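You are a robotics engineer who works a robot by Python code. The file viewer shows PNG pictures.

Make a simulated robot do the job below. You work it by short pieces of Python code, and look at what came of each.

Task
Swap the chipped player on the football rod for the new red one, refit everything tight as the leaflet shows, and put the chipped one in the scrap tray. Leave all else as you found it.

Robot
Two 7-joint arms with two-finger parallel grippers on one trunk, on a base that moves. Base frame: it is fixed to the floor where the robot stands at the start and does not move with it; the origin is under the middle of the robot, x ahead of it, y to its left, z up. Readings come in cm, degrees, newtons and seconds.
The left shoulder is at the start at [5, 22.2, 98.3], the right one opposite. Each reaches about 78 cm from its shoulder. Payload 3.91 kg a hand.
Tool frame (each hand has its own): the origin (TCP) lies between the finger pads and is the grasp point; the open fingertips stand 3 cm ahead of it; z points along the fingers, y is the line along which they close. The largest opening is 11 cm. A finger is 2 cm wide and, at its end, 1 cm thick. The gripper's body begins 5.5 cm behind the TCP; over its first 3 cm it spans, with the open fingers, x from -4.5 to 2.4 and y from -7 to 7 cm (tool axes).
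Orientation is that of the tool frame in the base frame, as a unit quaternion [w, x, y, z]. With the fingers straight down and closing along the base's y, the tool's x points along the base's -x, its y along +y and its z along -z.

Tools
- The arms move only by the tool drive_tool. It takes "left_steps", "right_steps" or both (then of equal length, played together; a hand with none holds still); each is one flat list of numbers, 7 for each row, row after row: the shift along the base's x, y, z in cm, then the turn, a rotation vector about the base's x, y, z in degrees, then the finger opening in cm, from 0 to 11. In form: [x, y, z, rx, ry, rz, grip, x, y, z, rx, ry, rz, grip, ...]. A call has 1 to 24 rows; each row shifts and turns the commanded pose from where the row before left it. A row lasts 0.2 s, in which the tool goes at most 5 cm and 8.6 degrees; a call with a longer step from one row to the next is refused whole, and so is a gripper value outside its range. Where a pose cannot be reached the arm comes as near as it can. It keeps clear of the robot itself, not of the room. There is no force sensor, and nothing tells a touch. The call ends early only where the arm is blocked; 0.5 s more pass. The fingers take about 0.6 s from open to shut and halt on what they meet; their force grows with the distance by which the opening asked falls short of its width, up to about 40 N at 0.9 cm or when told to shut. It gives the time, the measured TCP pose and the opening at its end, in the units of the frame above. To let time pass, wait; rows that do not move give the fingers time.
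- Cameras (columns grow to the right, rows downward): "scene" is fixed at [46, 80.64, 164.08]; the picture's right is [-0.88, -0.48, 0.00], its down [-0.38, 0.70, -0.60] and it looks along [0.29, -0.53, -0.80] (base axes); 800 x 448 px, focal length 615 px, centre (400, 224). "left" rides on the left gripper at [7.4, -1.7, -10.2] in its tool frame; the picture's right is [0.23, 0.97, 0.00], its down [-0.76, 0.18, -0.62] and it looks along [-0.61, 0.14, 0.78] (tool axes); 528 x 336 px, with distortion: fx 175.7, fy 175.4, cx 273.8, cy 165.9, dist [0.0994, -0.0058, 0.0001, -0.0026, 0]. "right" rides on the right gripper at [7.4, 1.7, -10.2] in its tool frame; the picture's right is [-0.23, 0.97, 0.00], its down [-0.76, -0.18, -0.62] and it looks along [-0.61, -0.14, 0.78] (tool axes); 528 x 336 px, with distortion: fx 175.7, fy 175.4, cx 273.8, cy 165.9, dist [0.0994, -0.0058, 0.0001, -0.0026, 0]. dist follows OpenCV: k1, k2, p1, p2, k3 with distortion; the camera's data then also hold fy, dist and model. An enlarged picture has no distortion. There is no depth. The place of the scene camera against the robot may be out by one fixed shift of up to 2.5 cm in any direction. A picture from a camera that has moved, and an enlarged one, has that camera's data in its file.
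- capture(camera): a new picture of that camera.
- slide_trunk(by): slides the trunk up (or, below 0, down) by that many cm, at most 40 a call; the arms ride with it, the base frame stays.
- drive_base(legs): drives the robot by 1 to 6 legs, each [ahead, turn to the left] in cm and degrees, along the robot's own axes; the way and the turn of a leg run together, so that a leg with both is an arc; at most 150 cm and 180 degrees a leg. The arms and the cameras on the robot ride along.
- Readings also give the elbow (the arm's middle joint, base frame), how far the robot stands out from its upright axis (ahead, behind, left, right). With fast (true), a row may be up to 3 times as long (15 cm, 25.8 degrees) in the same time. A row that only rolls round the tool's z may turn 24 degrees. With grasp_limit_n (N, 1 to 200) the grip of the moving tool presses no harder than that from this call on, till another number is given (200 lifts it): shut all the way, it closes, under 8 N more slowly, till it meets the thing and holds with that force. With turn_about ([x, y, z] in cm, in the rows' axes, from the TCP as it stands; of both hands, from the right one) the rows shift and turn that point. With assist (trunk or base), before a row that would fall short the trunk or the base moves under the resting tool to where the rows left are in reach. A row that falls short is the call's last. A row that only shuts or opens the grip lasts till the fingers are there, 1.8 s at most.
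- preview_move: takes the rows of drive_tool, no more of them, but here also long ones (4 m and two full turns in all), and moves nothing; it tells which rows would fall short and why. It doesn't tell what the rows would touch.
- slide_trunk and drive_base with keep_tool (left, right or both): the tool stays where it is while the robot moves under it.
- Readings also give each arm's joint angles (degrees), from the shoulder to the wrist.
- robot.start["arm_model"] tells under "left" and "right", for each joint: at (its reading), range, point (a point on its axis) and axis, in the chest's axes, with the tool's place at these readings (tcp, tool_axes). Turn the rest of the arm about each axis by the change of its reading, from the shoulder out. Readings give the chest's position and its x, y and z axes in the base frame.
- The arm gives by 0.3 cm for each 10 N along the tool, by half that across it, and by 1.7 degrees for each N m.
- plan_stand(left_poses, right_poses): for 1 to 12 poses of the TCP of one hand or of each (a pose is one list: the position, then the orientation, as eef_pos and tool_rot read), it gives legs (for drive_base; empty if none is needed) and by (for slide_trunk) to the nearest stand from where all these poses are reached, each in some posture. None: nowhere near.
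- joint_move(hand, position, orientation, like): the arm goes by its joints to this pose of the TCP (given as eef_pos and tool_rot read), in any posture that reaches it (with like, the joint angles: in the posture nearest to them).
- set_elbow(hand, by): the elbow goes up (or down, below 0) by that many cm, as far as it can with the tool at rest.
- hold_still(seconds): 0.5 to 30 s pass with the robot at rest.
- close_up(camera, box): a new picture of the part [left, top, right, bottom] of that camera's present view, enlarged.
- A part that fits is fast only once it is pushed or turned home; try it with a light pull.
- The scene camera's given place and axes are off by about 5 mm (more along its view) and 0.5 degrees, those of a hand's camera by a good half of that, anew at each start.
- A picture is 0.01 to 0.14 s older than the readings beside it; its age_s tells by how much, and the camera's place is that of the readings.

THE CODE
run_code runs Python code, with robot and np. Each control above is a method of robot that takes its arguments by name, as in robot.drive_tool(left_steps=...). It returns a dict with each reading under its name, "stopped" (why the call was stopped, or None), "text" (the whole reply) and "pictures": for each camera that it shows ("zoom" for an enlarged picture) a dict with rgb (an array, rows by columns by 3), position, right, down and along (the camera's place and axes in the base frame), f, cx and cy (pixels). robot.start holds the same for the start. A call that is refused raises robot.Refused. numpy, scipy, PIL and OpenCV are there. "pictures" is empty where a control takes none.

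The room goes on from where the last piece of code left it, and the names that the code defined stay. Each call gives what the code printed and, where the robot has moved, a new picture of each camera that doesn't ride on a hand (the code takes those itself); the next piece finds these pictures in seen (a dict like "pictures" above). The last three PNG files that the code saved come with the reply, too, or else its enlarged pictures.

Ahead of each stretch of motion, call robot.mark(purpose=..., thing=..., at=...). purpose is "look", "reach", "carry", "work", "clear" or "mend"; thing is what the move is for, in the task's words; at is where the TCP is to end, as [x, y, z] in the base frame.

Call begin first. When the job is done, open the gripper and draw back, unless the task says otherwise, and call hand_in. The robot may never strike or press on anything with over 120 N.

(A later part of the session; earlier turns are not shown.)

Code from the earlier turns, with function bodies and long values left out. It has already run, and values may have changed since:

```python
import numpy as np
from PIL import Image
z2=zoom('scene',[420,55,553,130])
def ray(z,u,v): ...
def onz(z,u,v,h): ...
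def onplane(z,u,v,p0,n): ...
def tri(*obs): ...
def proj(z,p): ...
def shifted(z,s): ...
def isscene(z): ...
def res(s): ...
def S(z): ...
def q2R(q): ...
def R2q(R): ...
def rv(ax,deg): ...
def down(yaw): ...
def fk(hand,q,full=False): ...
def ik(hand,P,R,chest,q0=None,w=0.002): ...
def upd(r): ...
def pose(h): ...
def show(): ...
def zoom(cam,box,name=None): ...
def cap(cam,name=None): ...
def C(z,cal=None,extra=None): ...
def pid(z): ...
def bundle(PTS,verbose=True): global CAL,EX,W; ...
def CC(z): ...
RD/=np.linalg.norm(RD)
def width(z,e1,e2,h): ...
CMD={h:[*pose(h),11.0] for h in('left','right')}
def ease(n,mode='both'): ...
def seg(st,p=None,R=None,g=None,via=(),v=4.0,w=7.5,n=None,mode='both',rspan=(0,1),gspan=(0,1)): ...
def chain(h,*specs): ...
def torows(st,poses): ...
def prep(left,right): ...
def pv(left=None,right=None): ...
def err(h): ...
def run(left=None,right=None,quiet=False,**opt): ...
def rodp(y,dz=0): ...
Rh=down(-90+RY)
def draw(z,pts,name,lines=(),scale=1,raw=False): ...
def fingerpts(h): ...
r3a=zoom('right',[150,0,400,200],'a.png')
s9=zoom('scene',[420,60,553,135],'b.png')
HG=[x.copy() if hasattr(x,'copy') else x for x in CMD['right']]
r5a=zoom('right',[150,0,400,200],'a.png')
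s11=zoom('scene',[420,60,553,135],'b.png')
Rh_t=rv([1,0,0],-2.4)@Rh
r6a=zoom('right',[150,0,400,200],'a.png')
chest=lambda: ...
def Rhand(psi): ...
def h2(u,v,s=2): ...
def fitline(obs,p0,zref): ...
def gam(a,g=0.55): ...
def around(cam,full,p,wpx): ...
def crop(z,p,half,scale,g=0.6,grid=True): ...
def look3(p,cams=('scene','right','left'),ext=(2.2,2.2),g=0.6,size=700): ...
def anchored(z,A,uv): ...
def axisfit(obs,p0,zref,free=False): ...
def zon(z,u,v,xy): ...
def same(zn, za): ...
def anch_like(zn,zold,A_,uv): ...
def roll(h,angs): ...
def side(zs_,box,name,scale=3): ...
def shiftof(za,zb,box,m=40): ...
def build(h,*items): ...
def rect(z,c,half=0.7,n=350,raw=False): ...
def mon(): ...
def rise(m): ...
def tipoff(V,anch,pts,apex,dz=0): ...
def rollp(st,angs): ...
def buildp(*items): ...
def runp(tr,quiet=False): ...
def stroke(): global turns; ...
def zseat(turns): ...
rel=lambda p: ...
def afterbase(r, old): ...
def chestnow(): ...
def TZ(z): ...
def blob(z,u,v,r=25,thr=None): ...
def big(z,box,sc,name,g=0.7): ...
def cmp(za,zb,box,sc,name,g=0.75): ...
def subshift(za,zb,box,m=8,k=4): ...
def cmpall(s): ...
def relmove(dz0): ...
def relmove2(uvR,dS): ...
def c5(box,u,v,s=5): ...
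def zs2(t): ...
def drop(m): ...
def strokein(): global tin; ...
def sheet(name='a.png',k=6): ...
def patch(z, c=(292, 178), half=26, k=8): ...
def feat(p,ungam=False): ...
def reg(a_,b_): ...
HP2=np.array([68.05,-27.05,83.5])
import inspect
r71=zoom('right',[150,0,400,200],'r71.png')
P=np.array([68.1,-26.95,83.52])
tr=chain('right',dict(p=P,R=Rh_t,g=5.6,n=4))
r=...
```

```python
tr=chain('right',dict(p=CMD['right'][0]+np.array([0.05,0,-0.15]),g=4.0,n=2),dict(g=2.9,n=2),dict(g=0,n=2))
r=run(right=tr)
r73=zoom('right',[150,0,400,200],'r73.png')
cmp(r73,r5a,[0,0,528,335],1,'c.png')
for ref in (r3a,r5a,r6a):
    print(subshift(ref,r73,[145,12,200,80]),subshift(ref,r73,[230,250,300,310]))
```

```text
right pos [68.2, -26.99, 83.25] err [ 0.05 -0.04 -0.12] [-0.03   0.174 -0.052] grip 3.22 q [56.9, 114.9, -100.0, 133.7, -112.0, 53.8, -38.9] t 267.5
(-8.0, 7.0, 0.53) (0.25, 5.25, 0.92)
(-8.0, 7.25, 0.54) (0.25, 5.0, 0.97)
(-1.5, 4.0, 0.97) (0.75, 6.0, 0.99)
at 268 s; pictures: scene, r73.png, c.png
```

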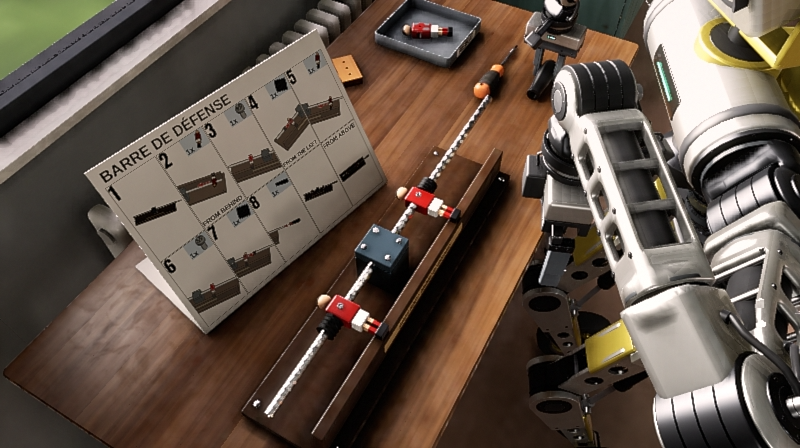

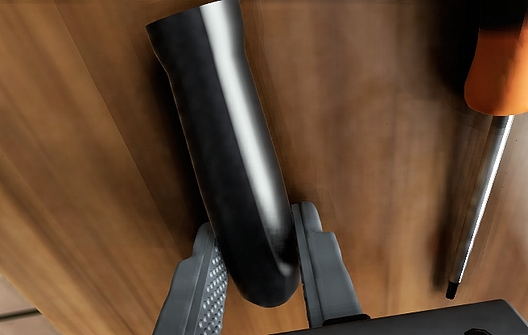

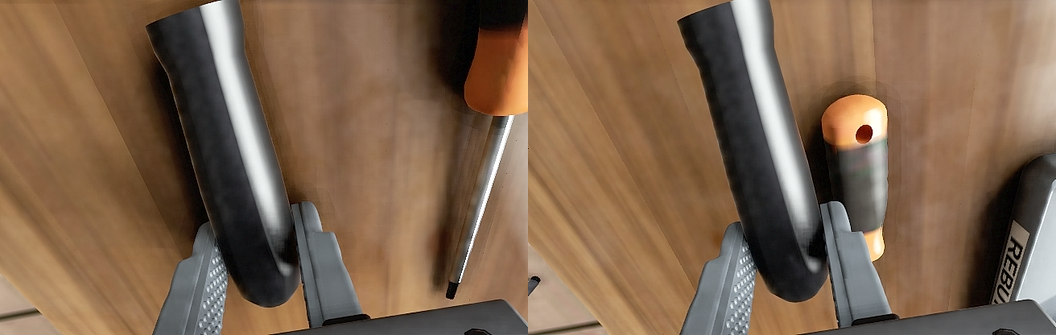

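```python
PI=np.array([73.52,-17.3,89.25])
robot.mark(purpose='carry',thing='rod handle',at=PI.tolist())
p0=CMD['right'][0]
tr=chain('right',dict(p=PI,R=Rh,g=0,via=[p0+np.array([0.2,0.2,2.5]),np.array([71.2,-24.0,88.6]),np.array([73.3,-20.0,89.25])],n=14,rspan=(0.15,0.8)))
print(np.round([t[0] for t in tr],1))
r=pv(right=tr)
if 'every row' in r['text']:
    r=run(right=tr)
    r74=zoom('right',[150,0,400,200],'r74.png')
    s74=zoom('scene',[420,60,553,135],'s74.png')
    cmp(r74,r5a,[0,0,528,335],1,'c.png')
    cmp(s74,s11,[300,0,700,330],2,'c2.png')
```

```text
[[ 68.2 -26.9  83.8]
 [ 68.4 -26.7  84.6]
 [ 68.9 -26.2  85.4]
 [ 69.4 -25.6  86.2]
 [ 69.9 -24.9  86.8]
 [ 70.5 -24.1  87.4]
 [ 71.1 -23.3  87.9]
 [ 71.6 -22.4  88.3]
 [ 72.1 -21.5  88.6]
 [ 72.6 -20.6  88.9]
 [ 73.  -19.6  89.1]
 [ 73.3 -18.5  89.2]
 [ 73.5 -17.7  89.2]
 [ 73.5 -17.3  89.2]]
14 rows; every row is in reach
right pos [73.48, -17.31, 89.14] err [-0.04 -0.01 -0.11] [-0.082 -0.243  0.114] grip 3.22 q [61.7, 99.8, -81.2, 135.4, -100.7, 73.2, -27.1] t 270.6
at 271 s; pictures: scene, s74.png, c.png, c2.png
```

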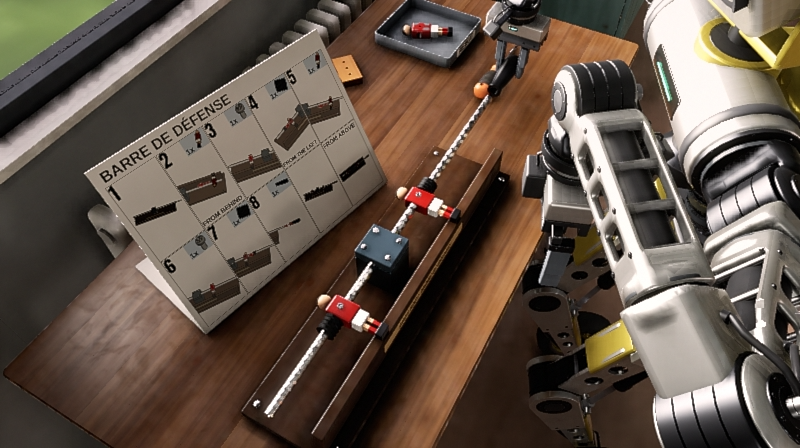

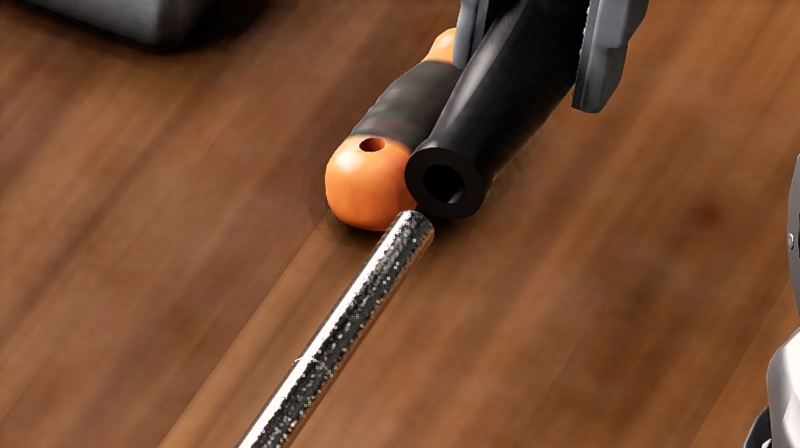

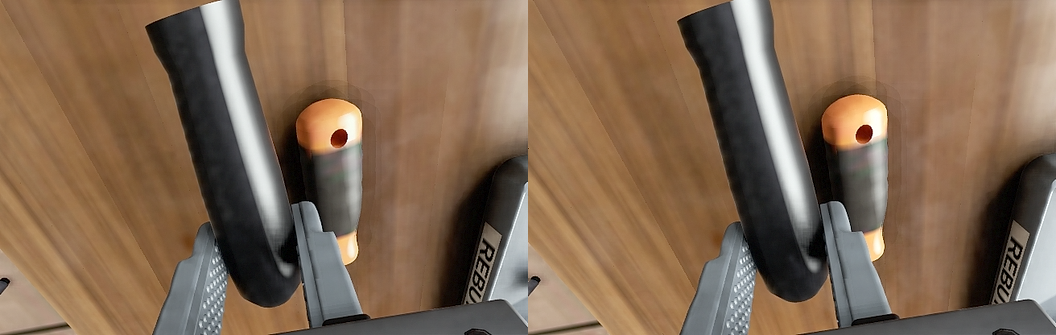

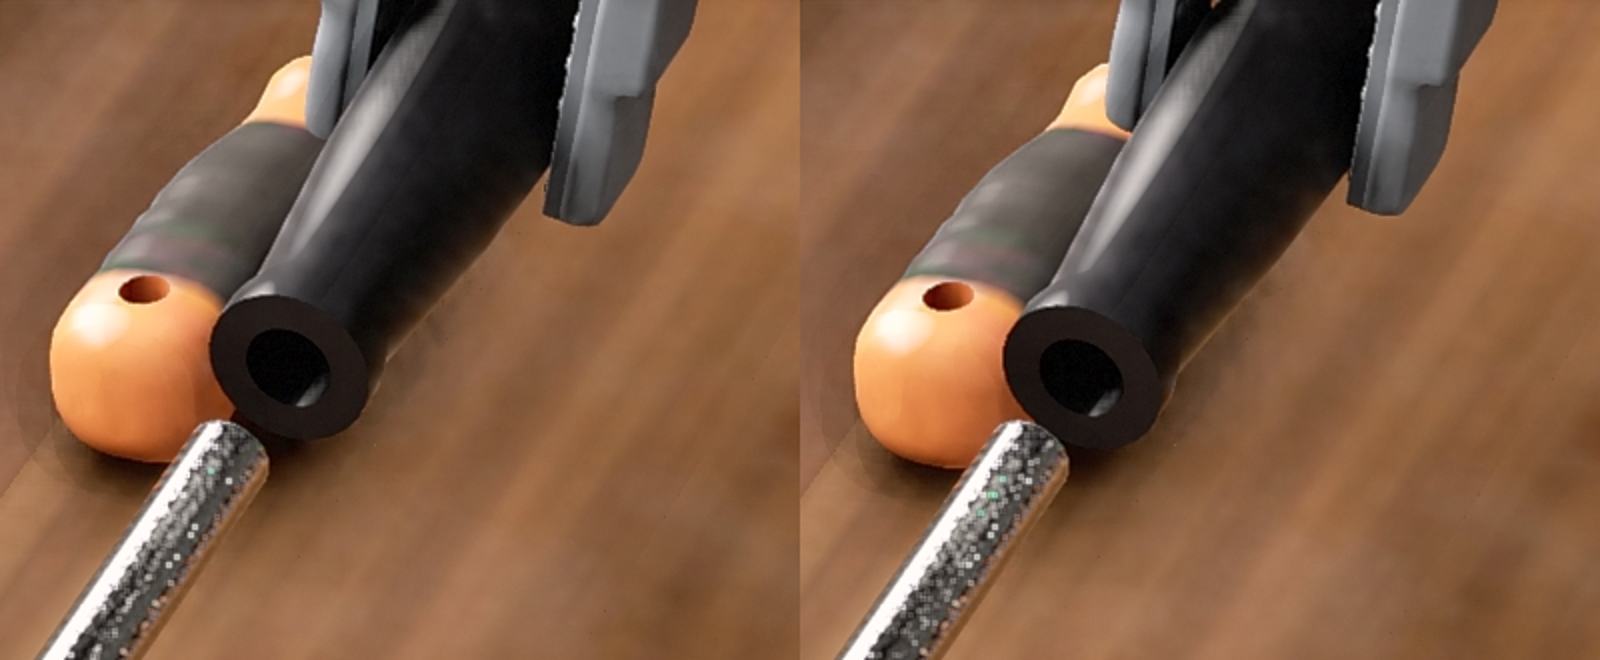

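```python
print(subshift(s11,s74,[415,160,470,215]), subshift(s11,s74,[570,60,625,115]), subshift(s11,s74,[380,225,430,290]))
print(subshift(r5a,r74,[140,10,175,50],m=10), subshift(r5a,r74,[230,250,300,310]))
r74b=zoom('right',[150,0,300,95],'r74b.png')
r74f=cap('right','r74f.png')
s74b=zoom('scene',[475,78,515,108],'s74b.png')
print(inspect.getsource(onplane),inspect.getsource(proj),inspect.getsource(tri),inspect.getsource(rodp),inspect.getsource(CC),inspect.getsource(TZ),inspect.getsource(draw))
```

```text
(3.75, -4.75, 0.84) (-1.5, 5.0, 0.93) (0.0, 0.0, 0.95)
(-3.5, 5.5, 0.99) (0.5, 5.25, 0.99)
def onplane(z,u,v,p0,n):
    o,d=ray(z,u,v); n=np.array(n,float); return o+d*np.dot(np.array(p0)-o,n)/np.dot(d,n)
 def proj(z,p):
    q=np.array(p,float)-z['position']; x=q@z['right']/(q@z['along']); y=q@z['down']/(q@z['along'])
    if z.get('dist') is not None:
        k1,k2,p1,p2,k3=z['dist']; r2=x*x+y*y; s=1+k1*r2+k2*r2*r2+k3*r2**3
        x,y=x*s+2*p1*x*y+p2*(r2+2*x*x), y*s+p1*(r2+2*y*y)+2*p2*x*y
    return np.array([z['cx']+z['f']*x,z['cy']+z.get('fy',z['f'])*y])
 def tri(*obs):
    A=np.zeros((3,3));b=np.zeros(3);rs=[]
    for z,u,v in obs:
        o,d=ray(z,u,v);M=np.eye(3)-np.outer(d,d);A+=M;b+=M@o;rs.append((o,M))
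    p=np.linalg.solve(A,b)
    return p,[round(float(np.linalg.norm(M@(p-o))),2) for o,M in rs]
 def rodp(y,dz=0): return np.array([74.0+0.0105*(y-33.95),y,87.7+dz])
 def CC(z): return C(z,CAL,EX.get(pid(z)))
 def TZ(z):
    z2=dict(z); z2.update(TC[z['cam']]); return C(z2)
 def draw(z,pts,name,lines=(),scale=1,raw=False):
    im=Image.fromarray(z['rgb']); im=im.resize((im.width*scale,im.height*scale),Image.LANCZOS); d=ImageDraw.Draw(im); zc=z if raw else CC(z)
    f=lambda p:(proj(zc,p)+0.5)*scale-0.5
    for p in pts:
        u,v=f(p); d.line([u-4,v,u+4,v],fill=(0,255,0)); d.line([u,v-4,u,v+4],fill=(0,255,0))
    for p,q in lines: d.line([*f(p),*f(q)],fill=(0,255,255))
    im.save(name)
at 271 s; pictures: r74b.png, r74f.png, s74b.png
```

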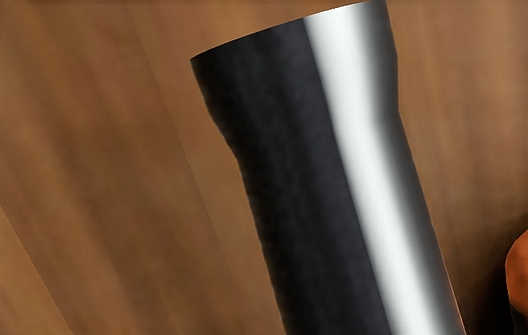

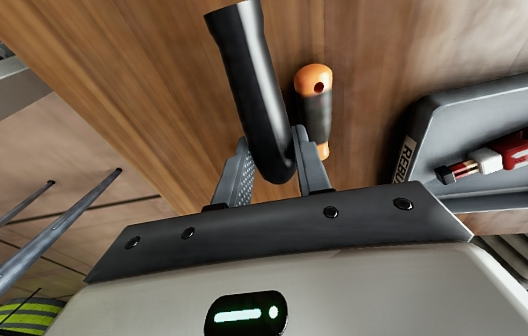

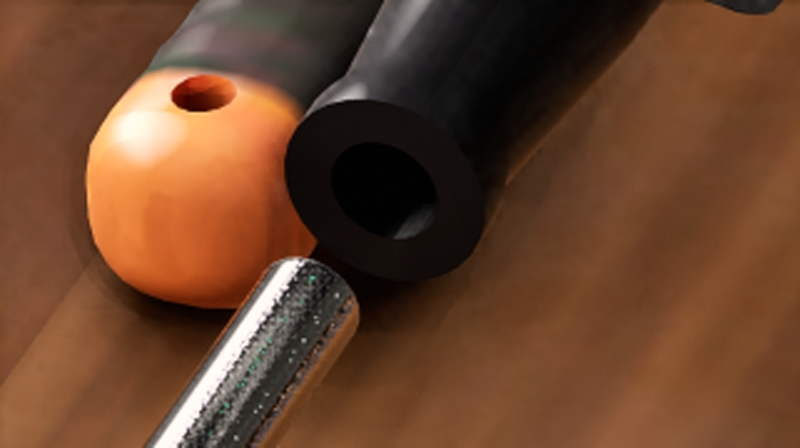

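```python
from scipy.optimize import least_squares
S=CC(s74); T=TZ(r74)
pT,RT=pose('right')
m0=np.array([73.59,-8.97,87.7])
# left silhouette corner of the mouth rim in tool frame (approx)
mt=RT.T@(m0-np.array([73.52,-17.33,89.35])); print('mouth in tool',mt, proj(T,mt))
def J(cam,p):
    return np.array([(proj(cam,p+0.01*e)-proj(cam,p))/0.01 for e in np.eye(3)]).T
ct=mt+np.array([0,-1.4,0]); print(proj(T,ct))
Jt=J(T,ct); Js=J(S,m0)@RT
print(Jt,Js, J(S,m0))
A=np.vstack([Jt,Js]); b=np.array([-3.5,5.5,5.25,-9.75])
x,res,_,_=np.linalg.lstsq(A,b,rcond=None); print('mouth shift in tool',x,A@x-b)
et=np.array([-2.2,0,1.65]); Je=J(T,et); print(proj(T,et),Je)
print('end z shift given same x', (5.25-Je[1,0]*x[0])/Je[1,2])
fp=np.array([71.5,-16.3,86.5]); print(proj(S,fp),J(S,fp))
print(r74['position']-r5a['position'])
```

```text
mouth in tool [ 8.363 -0.008  1.638] [191.805   9.248]
[146.827  23.26 ]
[[-15.165  31.447   9.827]
 [-42.65   -9.797   0.49 ]] [[-12.485 -28.331  -3.742]
 [ 18.023 -10.     23.876]] [[-28.452 -12.239   3.639]
 [ -9.746  18.072 -23.944]]
mouth shift in tool [-0.122 -0.072 -0.344] [-0.281  0.24  -0.411  0.046]
[268.818 283.645] [[ -4.245  19.87   -0.382]
 [-15.192  -3.478 -13.041]]
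end z shift given same x -0.26034785697551943
[579.687 107.939] [[-27.804 -11.218   4.416]
 [ -9.222  17.106 -23.641]]
[-0.19 -0.03 -0.28]
at 271 s; pictures: none, as the robot has not moved
```

```python
Rh2=rv([1,0,0],-0.35)@Rh
P=CMD['right'][0]+RD*2.0+np.array([0.06,0,-0.06])
robot.mark(purpose='carry',thing='rod handle',at=(P+RD*8.1).tolist())
tr=chain('right',dict(p=P,R=Rh2,g=0,n=5))
r=pv(right=tr)
if 'every row' in r['text']:
    r=run(right=tr)
    r75=zoom('right',[150,0,400,200],'r75.png')
    s75=zoom('scene',[420,60,553,135])
    s75b=zoom('scene',[475,78,515,108])
    r75b=zoom('right',[170,0,290,60],'r75b.png')
    cmp(s75b,s74b,[150,50,600,448],2,'c.png',0.6)
```

```text
5 rows; every row is in reach
right pos [73.72, -15.28, 89.09] err [ 0.119  0.02  -0.1  ] [-0.056 -0.241  0.114] grip 3.22 q [61.7, 95.1, -80.1, 135.8, -102.1, 75.9, -22.1] t 271.9
at 272 s; pictures: scene, r75.png, r75b.png, c.png
```

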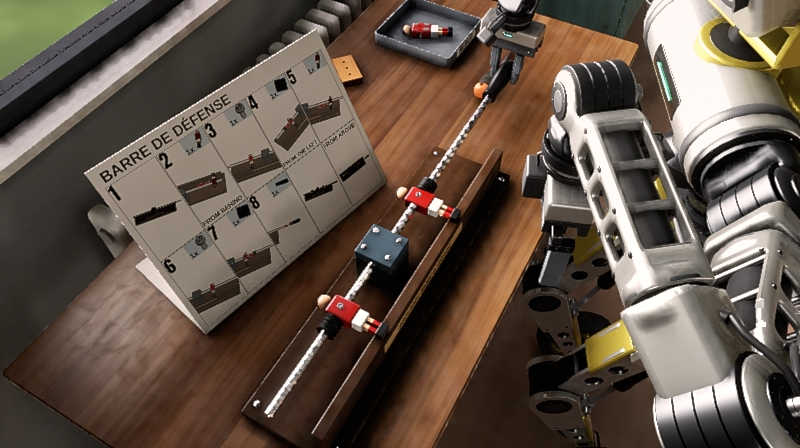

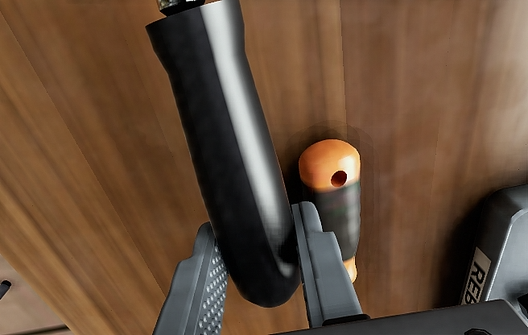

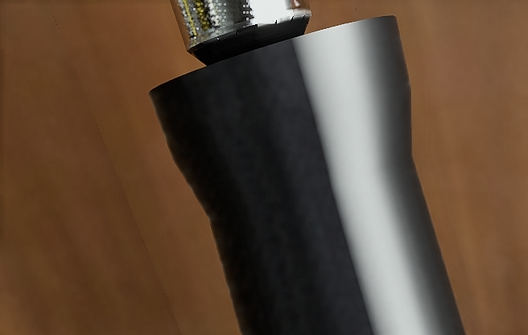

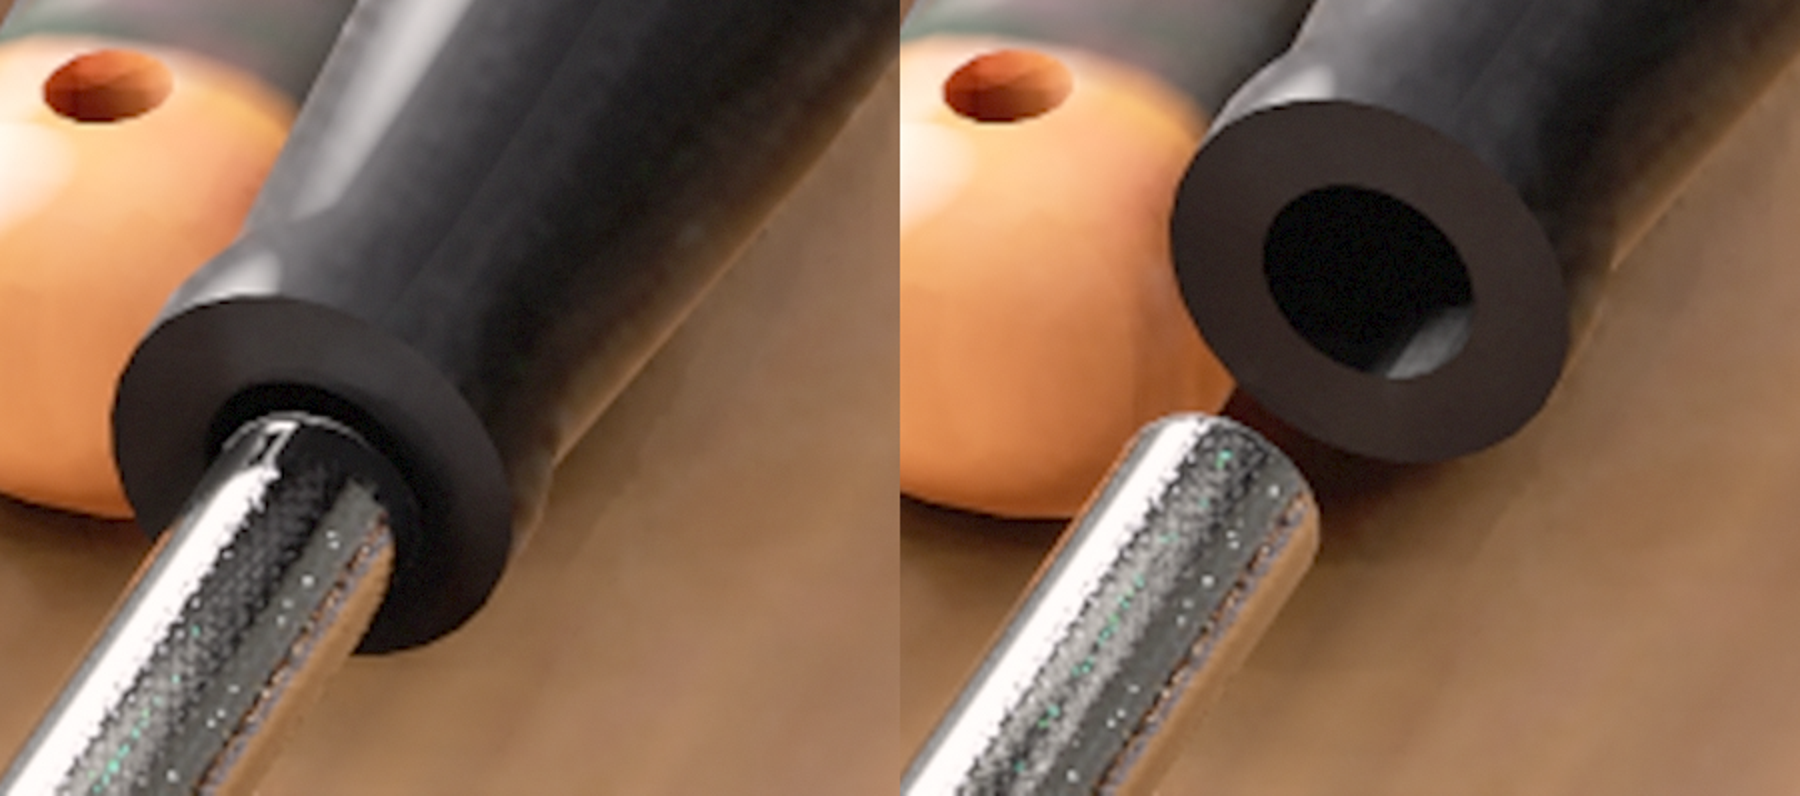

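```python
P=CMD['right'][0]
P1=P+np.array([-0.13,0.03,0.02]); P2=P1+RD*2.5
tr=chain('right',dict(p=P1,g=0,n=2),dict(p=P2,g=0,n=7))
r=pv(right=tr)
if 'every row' in r['text']:
    r=run(right=tr)
    r76=zoom('right',[150,0,400,200])
    s76=zoom('scene',[420,60,553,135],'s76.png')
    cmp(r76,r75,[0,0,528,335],1,'c.png')
    print(subshift(r75,r76,[140,14,175,55],m=10), subshift(r75,r76,[230,250,300,310]))
```

```text
9 rows; every row is in reach
right pos [73.56, -12.92, 89.18] err [ 0.063 -0.15  -0.03 ] [-0.138 -0.322 -0.047] grip 3.22 q [61.9, 89.9, -79.0, 136.3, -103.0, 78.7, -16.8] t 274.0
(0.0, 0.0, 0.97) (0.0, 0.0, 0.99)
at 274 s; pictures: scene, s76.png, c.png
```

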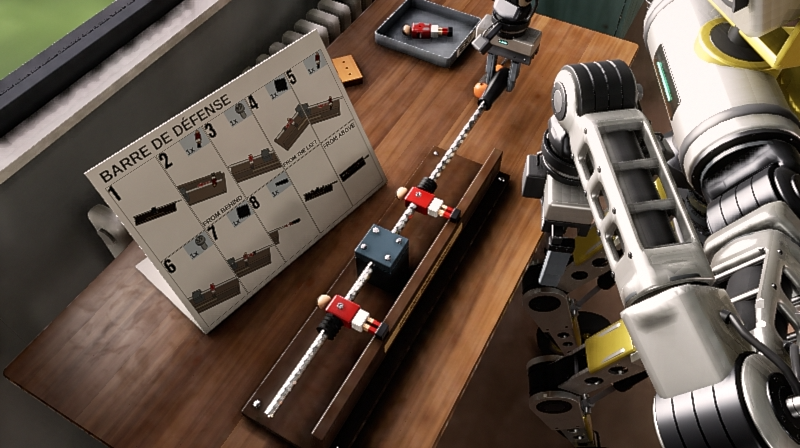

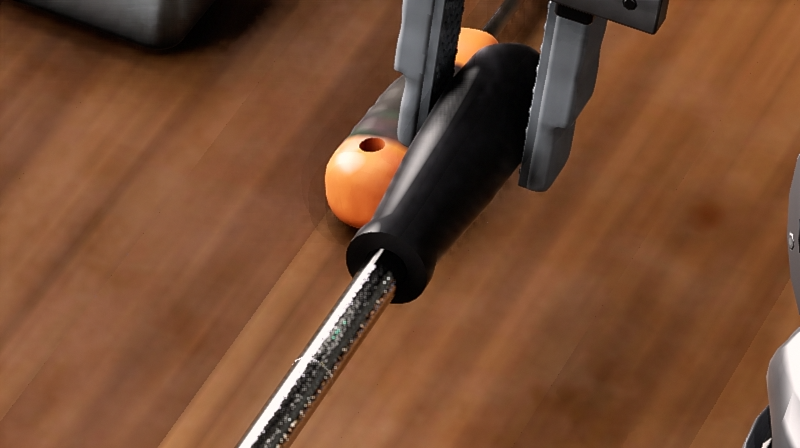

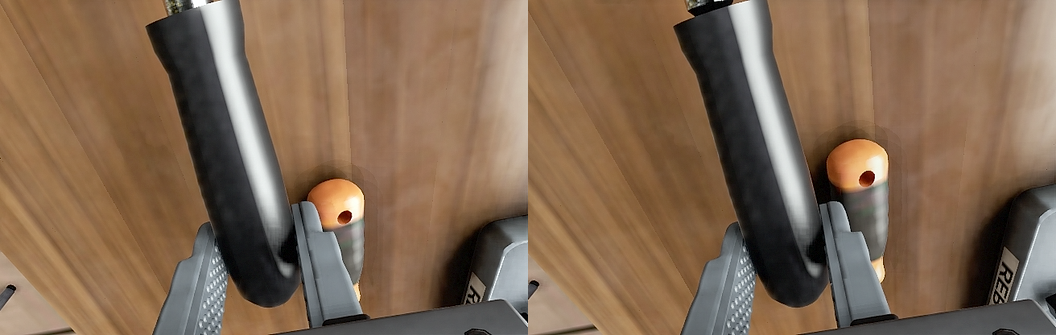

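```python
P=CMD['right'][0]
P2=P+RD*(-7.0-P[1])
robot.mark(purpose='work',thing='rod handle',at=P2.tolist())
tr=chain('right',dict(p=P2,g=0,n=13))
r=pv(right=tr)
if 'every row' in r['text']:
    r=run(right=tr)
    r77=zoom('right',[150,0,400,200])
    s77=zoom('scene',[420,60,553,135],'s77.png')
    cmp(r77,r3a,[0,0,528,335],1,'c.png')
    cmp(s77,s9,[200,150,600,448],2,'c2.png',0.6)
    print(subshift(r75,r77,[140,14,175,55],m=10), subshift(r75,r77,[230,250,300,310]))
    print(subshift(s9,s77,[265,335,360,420],m=16))
```

```text
13 rows; every row is in reach
right pos [73.65, -7.09, 89.17] err [ 0.092 -0.09  -0.04 ] [-0.138 -0.322 -0.047] grip 3.22 q [67.0, 76.4, -82.6, 134.6, -104.8, 83.6, -5.8] t 276.8
(0.5, -0.25, 0.97) (0.0, 0.0, 0.96)
(-1.75, 2.75, 0.95)
at 277 s; pictures: scene, s77.png, c.png, c2.png
```

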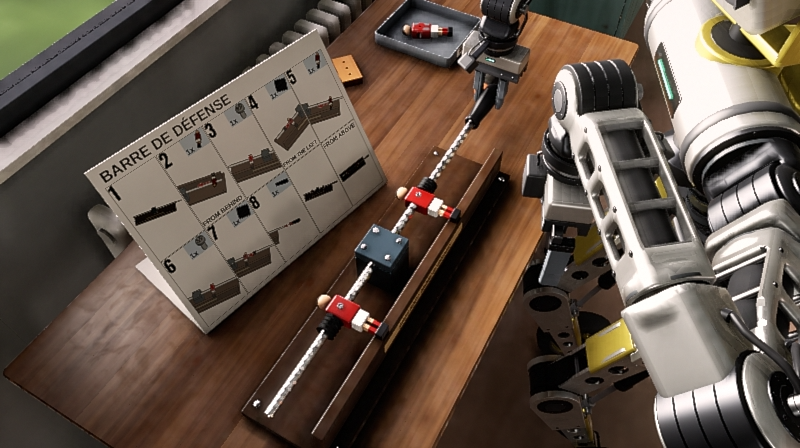

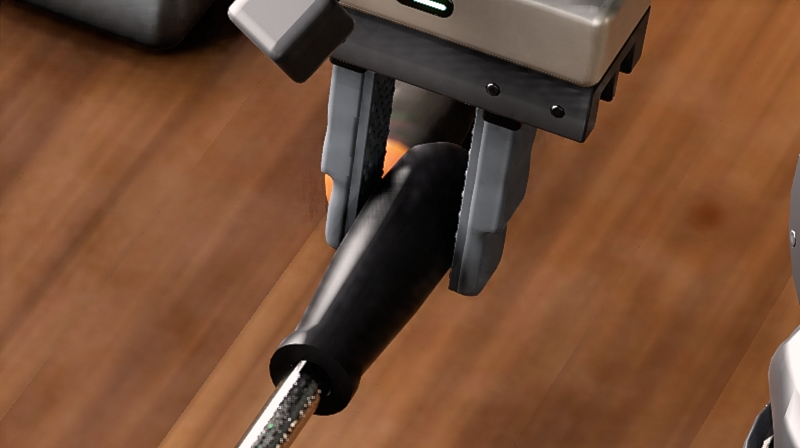

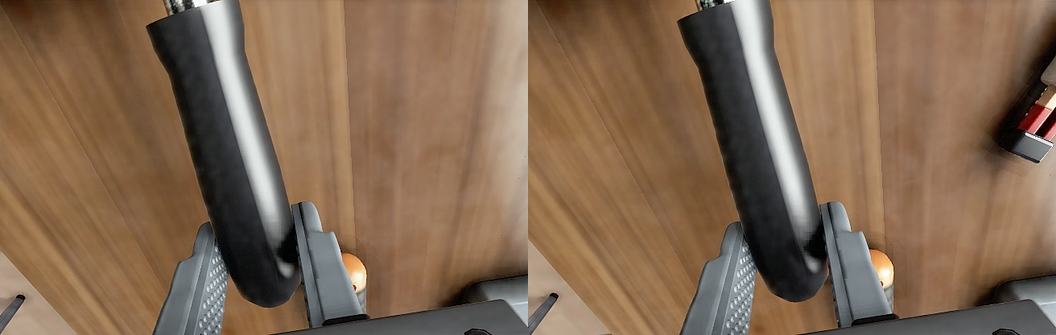

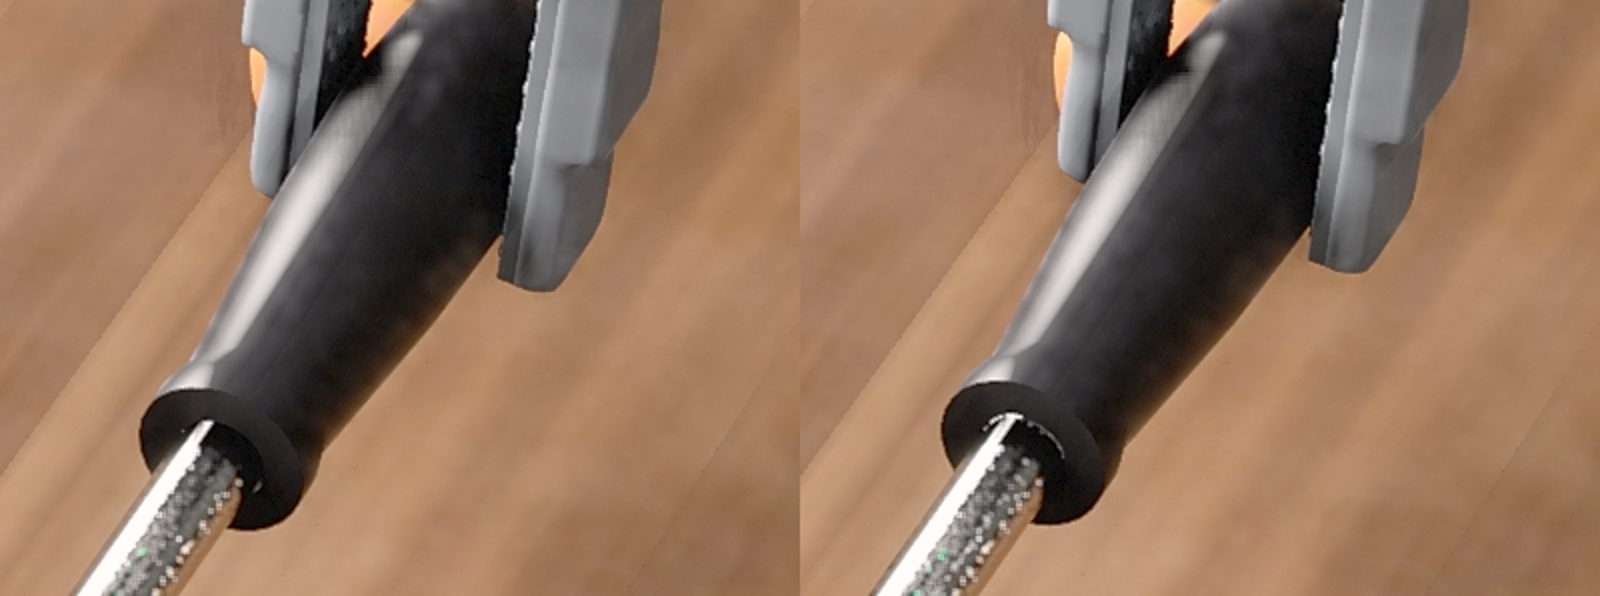

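```python
print('vs z2',subshift(z2,s77,[265,335,360,420],m=16))
ref_pl=zoom('scene',[330,160,480,300])
P=CMD['right'][0]
tr=chain('right',dict(p=P+RD*0.45,g=0,n=4))
r=run(right=tr)
r78=zoom('right',[150,0,400,200])
s78=zoom('scene',[420,60,553,135],'s78.png')
cmp(s78,s77,[200,150,600,448],2,'c2.png',0.6)
print(subshift(r77,r78,[140,14,175,55],m=10), subshift(r77,r78,[230,250,300,310]))
print(subshift(s77,s78,[265,335,360,420],m=16), subshift(s77,s78,[455,230,510,300],m=16))
```

```text
vs z2 (-9.75, -16.0, 0.74)
right pos [73.6, -7.14, 89.12] err [ 0.037 -0.59  -0.09 ] [-0.867 -0.237 -0.21 ] grip 3.22 q [67.0, 75.7, -82.6, 134.4, -104.9, 84.6, -5.1] t 277.7
(-0.25, 0.75, 0.99) (0.0, -0.5, 0.99)
(1.0, -1.75, 0.97) (2.0, 0.25, 0.99)
at 278 s; pictures: scene, s78.png, c2.png
```

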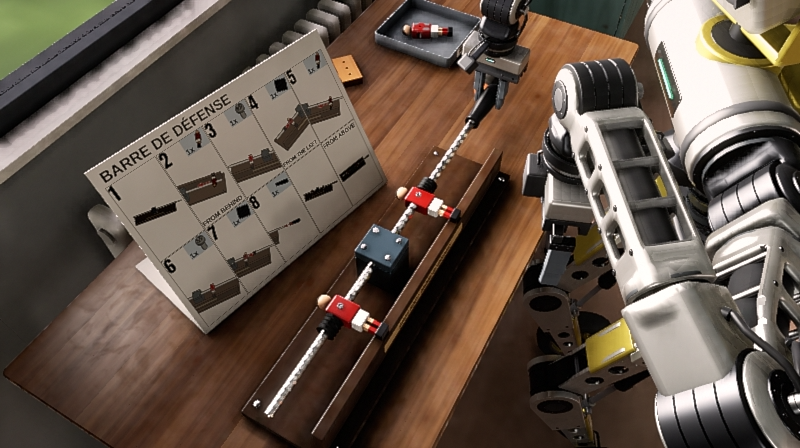

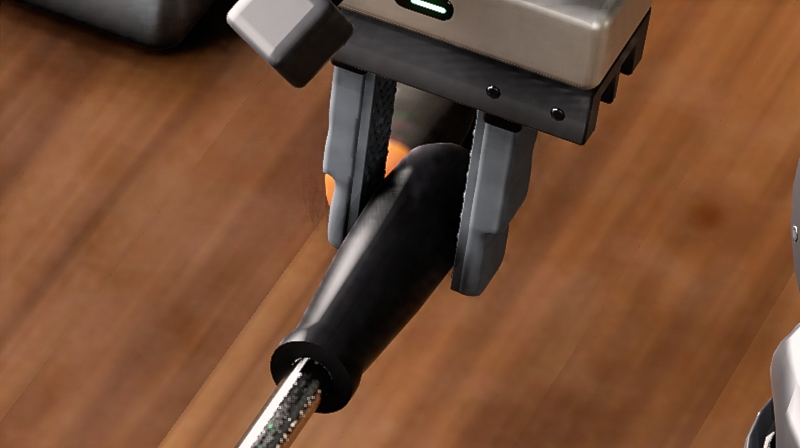

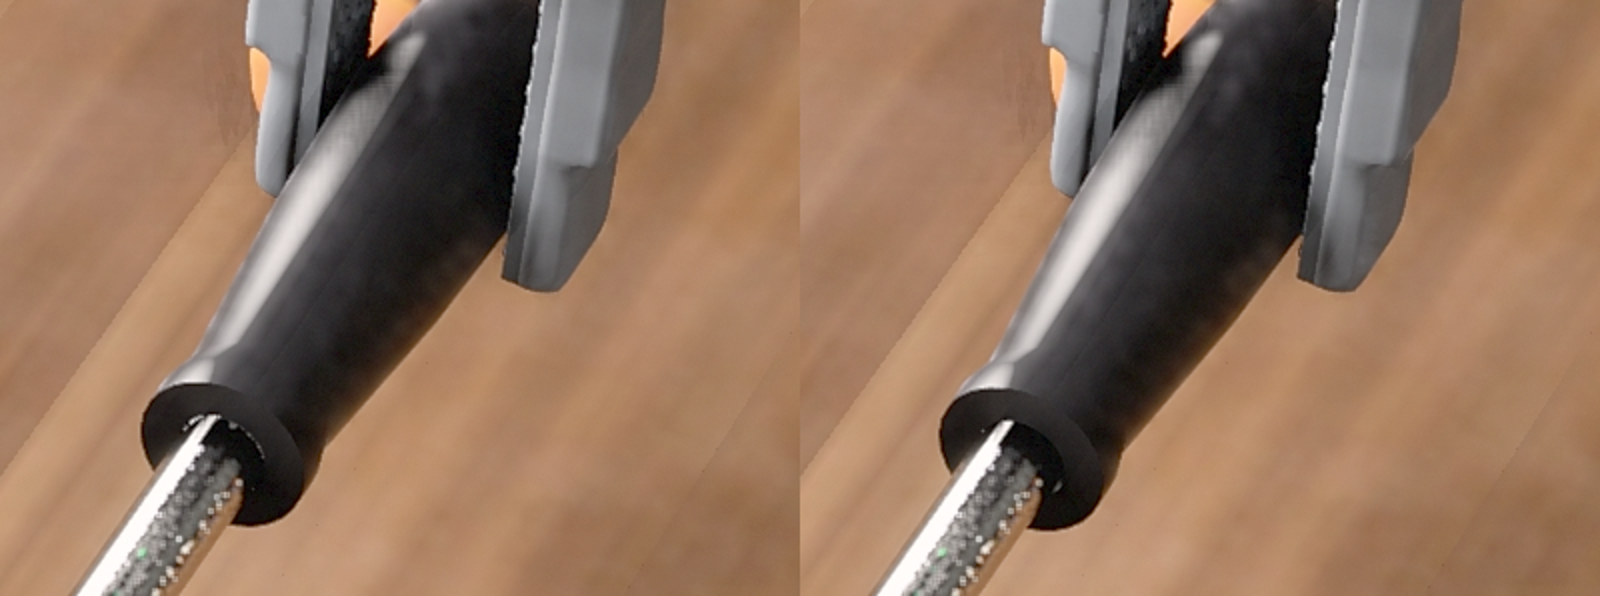

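```python
print('vs s9',subshift(s9,s78,[265,335,360,420],m=16))
P=CMD['right'][0]
P2=P+RD*(-7.4-P[1])
tr=chain('right',dict(p=P2,g=0,n=5))
r=run(right=tr)
r79=zoom('right',[150,0,400,200])
s79=zoom('scene',[420,60,553,135],'s79.png')
cmp(s79,z2,[200,150,600,448],2,'c2.png',0.6)
print(subshift(r78,r79,[140,14,175,55],m=10), subshift(r78,r79,[230,250,300,310]))
print('mouth',subshift(s78,s79,[265,335,360,420],m=16),'vs s9',subshift(s9,s79,[265,335,360,420],m=16),'finger',subshift(s78,s79,[455,230,510,300],m=16))
print(z2['f'],z2['along'],s79['f'],s79['along'],z2['cx'],z2['cy'],s79['cx'],s79['cy'])
```

```text
vs s9 (0.0, 0.25, 0.99)
right pos [73.58, -7.37, 89.17] err [ 0.026  0.03  -0.04 ] [-0.3   -0.321 -0.209] grip 3.22 q [66.7, 76.8, -82.5, 134.8, -104.8, 83.5, -5.8] t 278.8
(0.25, -0.5, 0.99) (0.0, 0.25, 1.0)
mouth (0.0, -0.25, 0.99) vs s9 (0.0, 0.0, 0.99) finger (0.0, -0.75, 0.99)
3676.2 [ 0.288 -0.527 -0.8  ] 3676.2 [ 0.288 -0.527 -0.8  ] -116.7 1009.5 -116.7 979.6
at 279 s; pictures: scene, s79.png, c2.png
```

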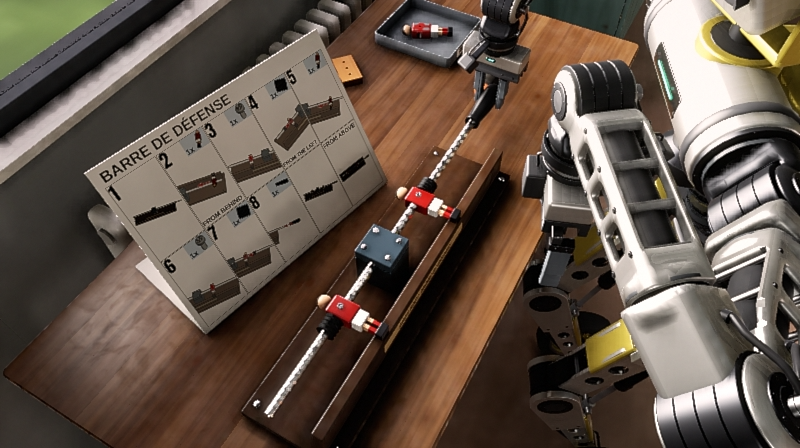

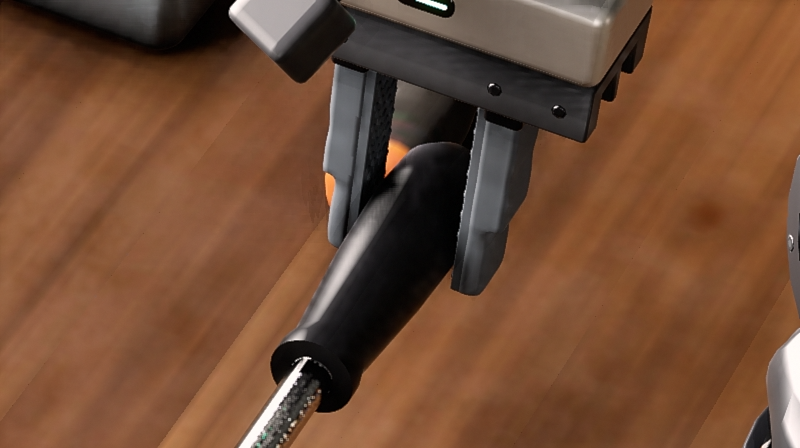

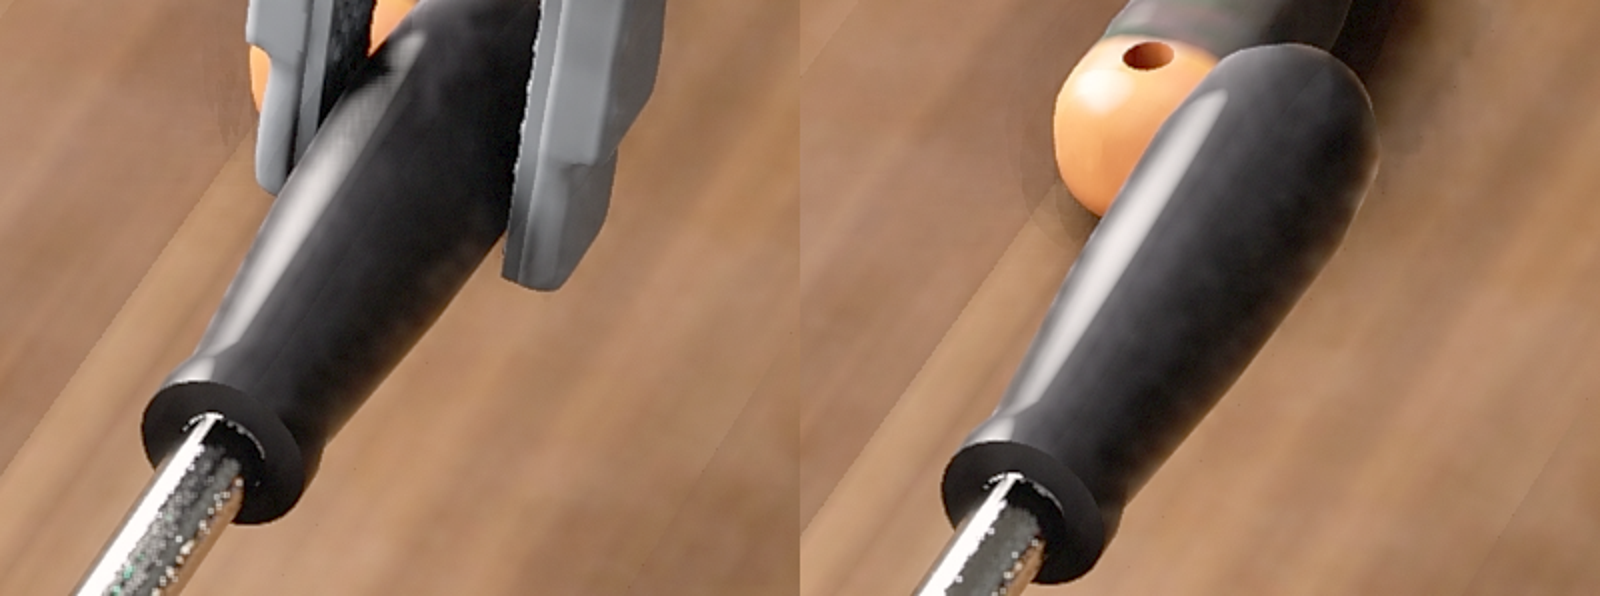

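```python
P=CMD['right'][0]
tr=chain('right',dict(p=P-RD*0.17,g=0,n=2))
r=run(right=tr)
r80=zoom('right',[150,0,400,200])
s80=zoom('scene',[420,60,553,135],'s80.png')
print(subshift(r79,r80,[140,14,175,55],m=10), subshift(r79,r80,[230,250,300,310]))
print('mouth vs s9',subshift(s9,s80,[265,335,360,420],m=16),'finger',subshift(s79,s80,[455,230,510,300],m=16))
```

```text
right pos [73.58, -7.38, 89.17] err [ 0.028  0.19  -0.04 ] [ 0.269 -0.081 -0.21 ] grip 3.22 q [66.6, 77.1, -82.4, 134.9, -104.8, 82.9, -6.0] t 279.4
(0.25, -0.25, 1.0) (0.0, 0.25, 1.0)
mouth vs s9 (0.0, 0.0, 0.99) finger (0.0, 0.0, 1.0)
at 279 s; pictures: scene, s80.png
```

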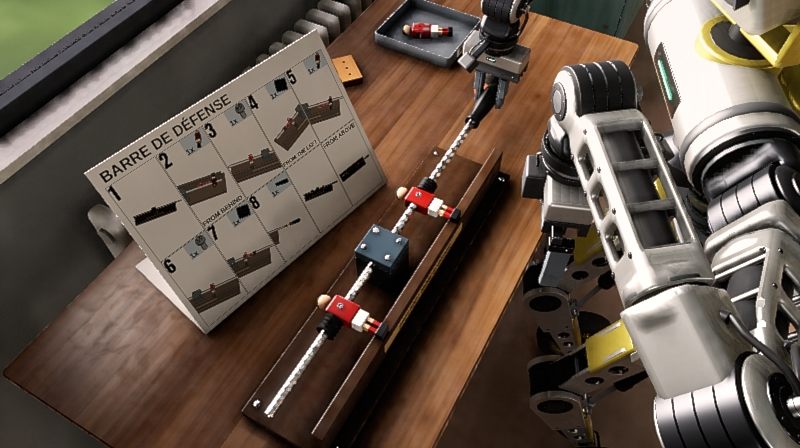

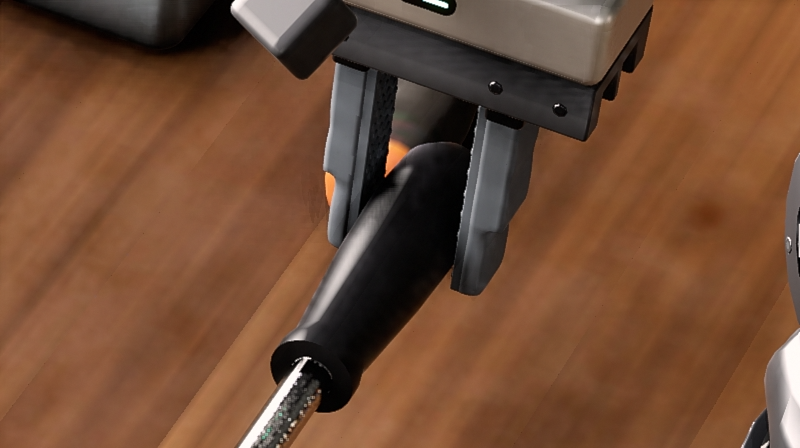

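```python
P=CMD['right'][0]
P1=P+RD*0.22
PE=np.array([74.5,-12.0,102.0])
robot.mark(purpose='clear',thing='rod handle',at=PE.tolist())
CMD['right'][2]=2.6
tr=chain('right',dict(p=P1,g=2.6,n=1),dict(g=6.5,n=3),dict(p=PE,R=Rh,g=8.0,via=[P1+np.array([0.1,-0.1,6.0])],n=9,gspan=(0.3,1.0)))
print(np.round([list(t[0])+[t[2]] for t in tr],1))
r=pv(right=tr)
if 'every row' in r['text']:
    r=run(right=tr)
    s81=zoom('scene',[420,60,553,135],'s81.png')
    print('mouth vs s9',subshift(s9,s81,[265,335,360,420],m=16))
    s82=zoom('scene',[300,140,500,300],'s82.png')
    s83=zoom('scene',[300,0,560,146],'s83.png')
```

```text
[[ 73.6  -7.3  89.2   2.6]
 [ 73.6  -7.3  89.2   3.7]
 [ 73.6  -7.3  89.2   5.4]
 [ 73.6  -7.3  89.2   6.5]
 [ 73.6  -7.4  89.9   6.5]
 [ 73.6  -7.5  91.4   6.5]
 [ 73.7  -7.9  93.2   6.5]
 [ 73.8  -8.4  95.    6.8]
 [ 74.   -9.1  96.8   7.1]
 [ 74.1  -9.9  98.5   7.4]
 [ 74.3 -10.8 100.2   7.7]
 [ 74.4 -11.6 101.4   7.9]
 [ 74.5 -12.  102.    8. ]]
13 rows; every row is in reach
right pos [74.57, -11.98, 101.99] err [ 0.07  0.02 -0.01] [-0.081 -0.081  0.276] grip 8.06 q [80.3, 87.7, -66.5, 134.8, -80.5, 99.9, -16.9] t 282.8
mouth vs s9 (0.25, 0.0, 0.97)
at 283 s; pictures: scene, s81.png, s82.png, s83.png
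```

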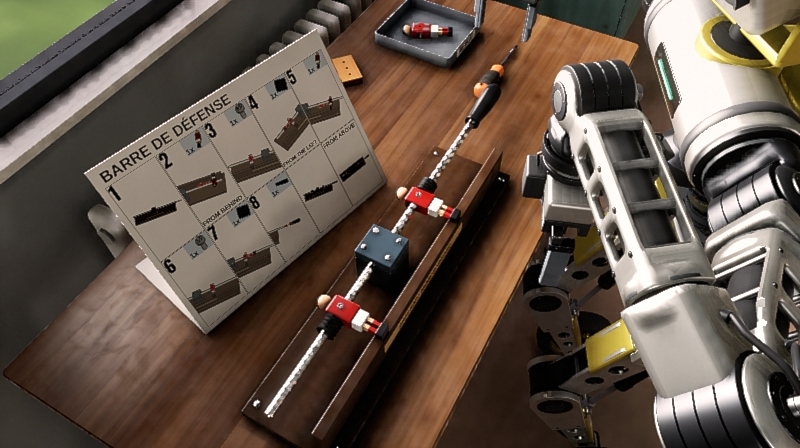

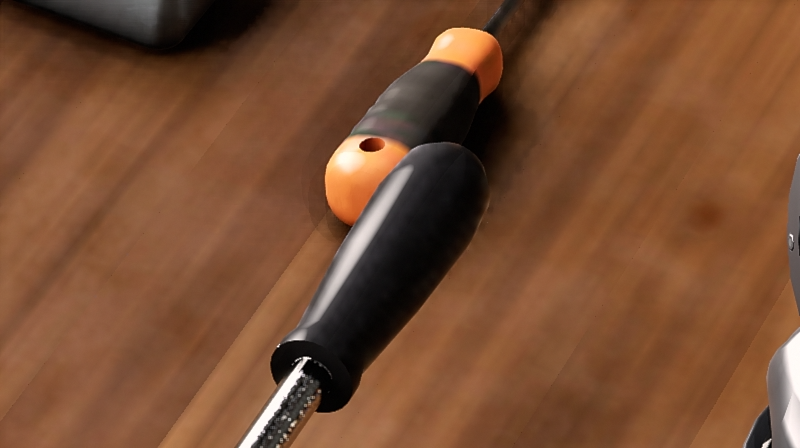

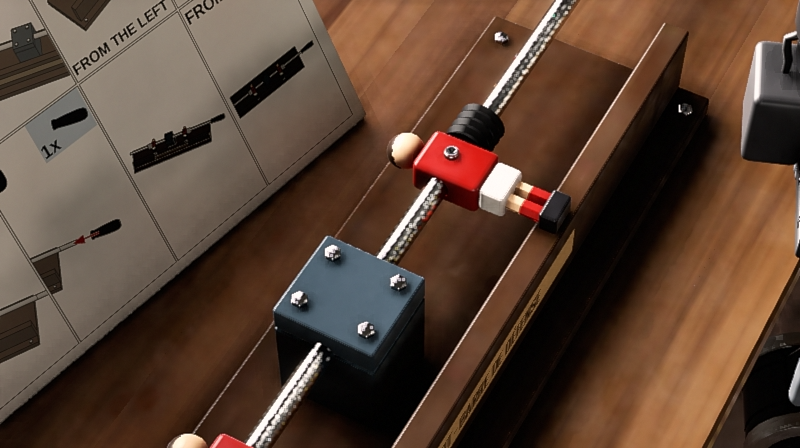

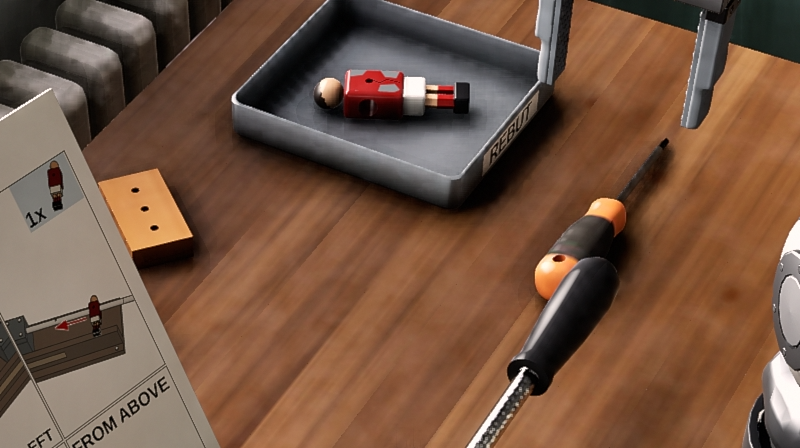

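```python
a=robot.start['pictures']['scene']['rgb']; b=robot.capture(camera='scene')['pictures']['scene']['rgb']
Image.fromarray(np.vstack([a,b])).save('fin.png')
pa=zoom('scene',[385,165,470,230]); pb=zoom('scene',[305,280,390,345])
cmp(pa,pb,[100,0,700,448],1,'fin2.png',0.8)
rf=cap('right','fin3.png')
```

```text
at 283 s; pictures: fin.png, fin2.png, fin3.png
```

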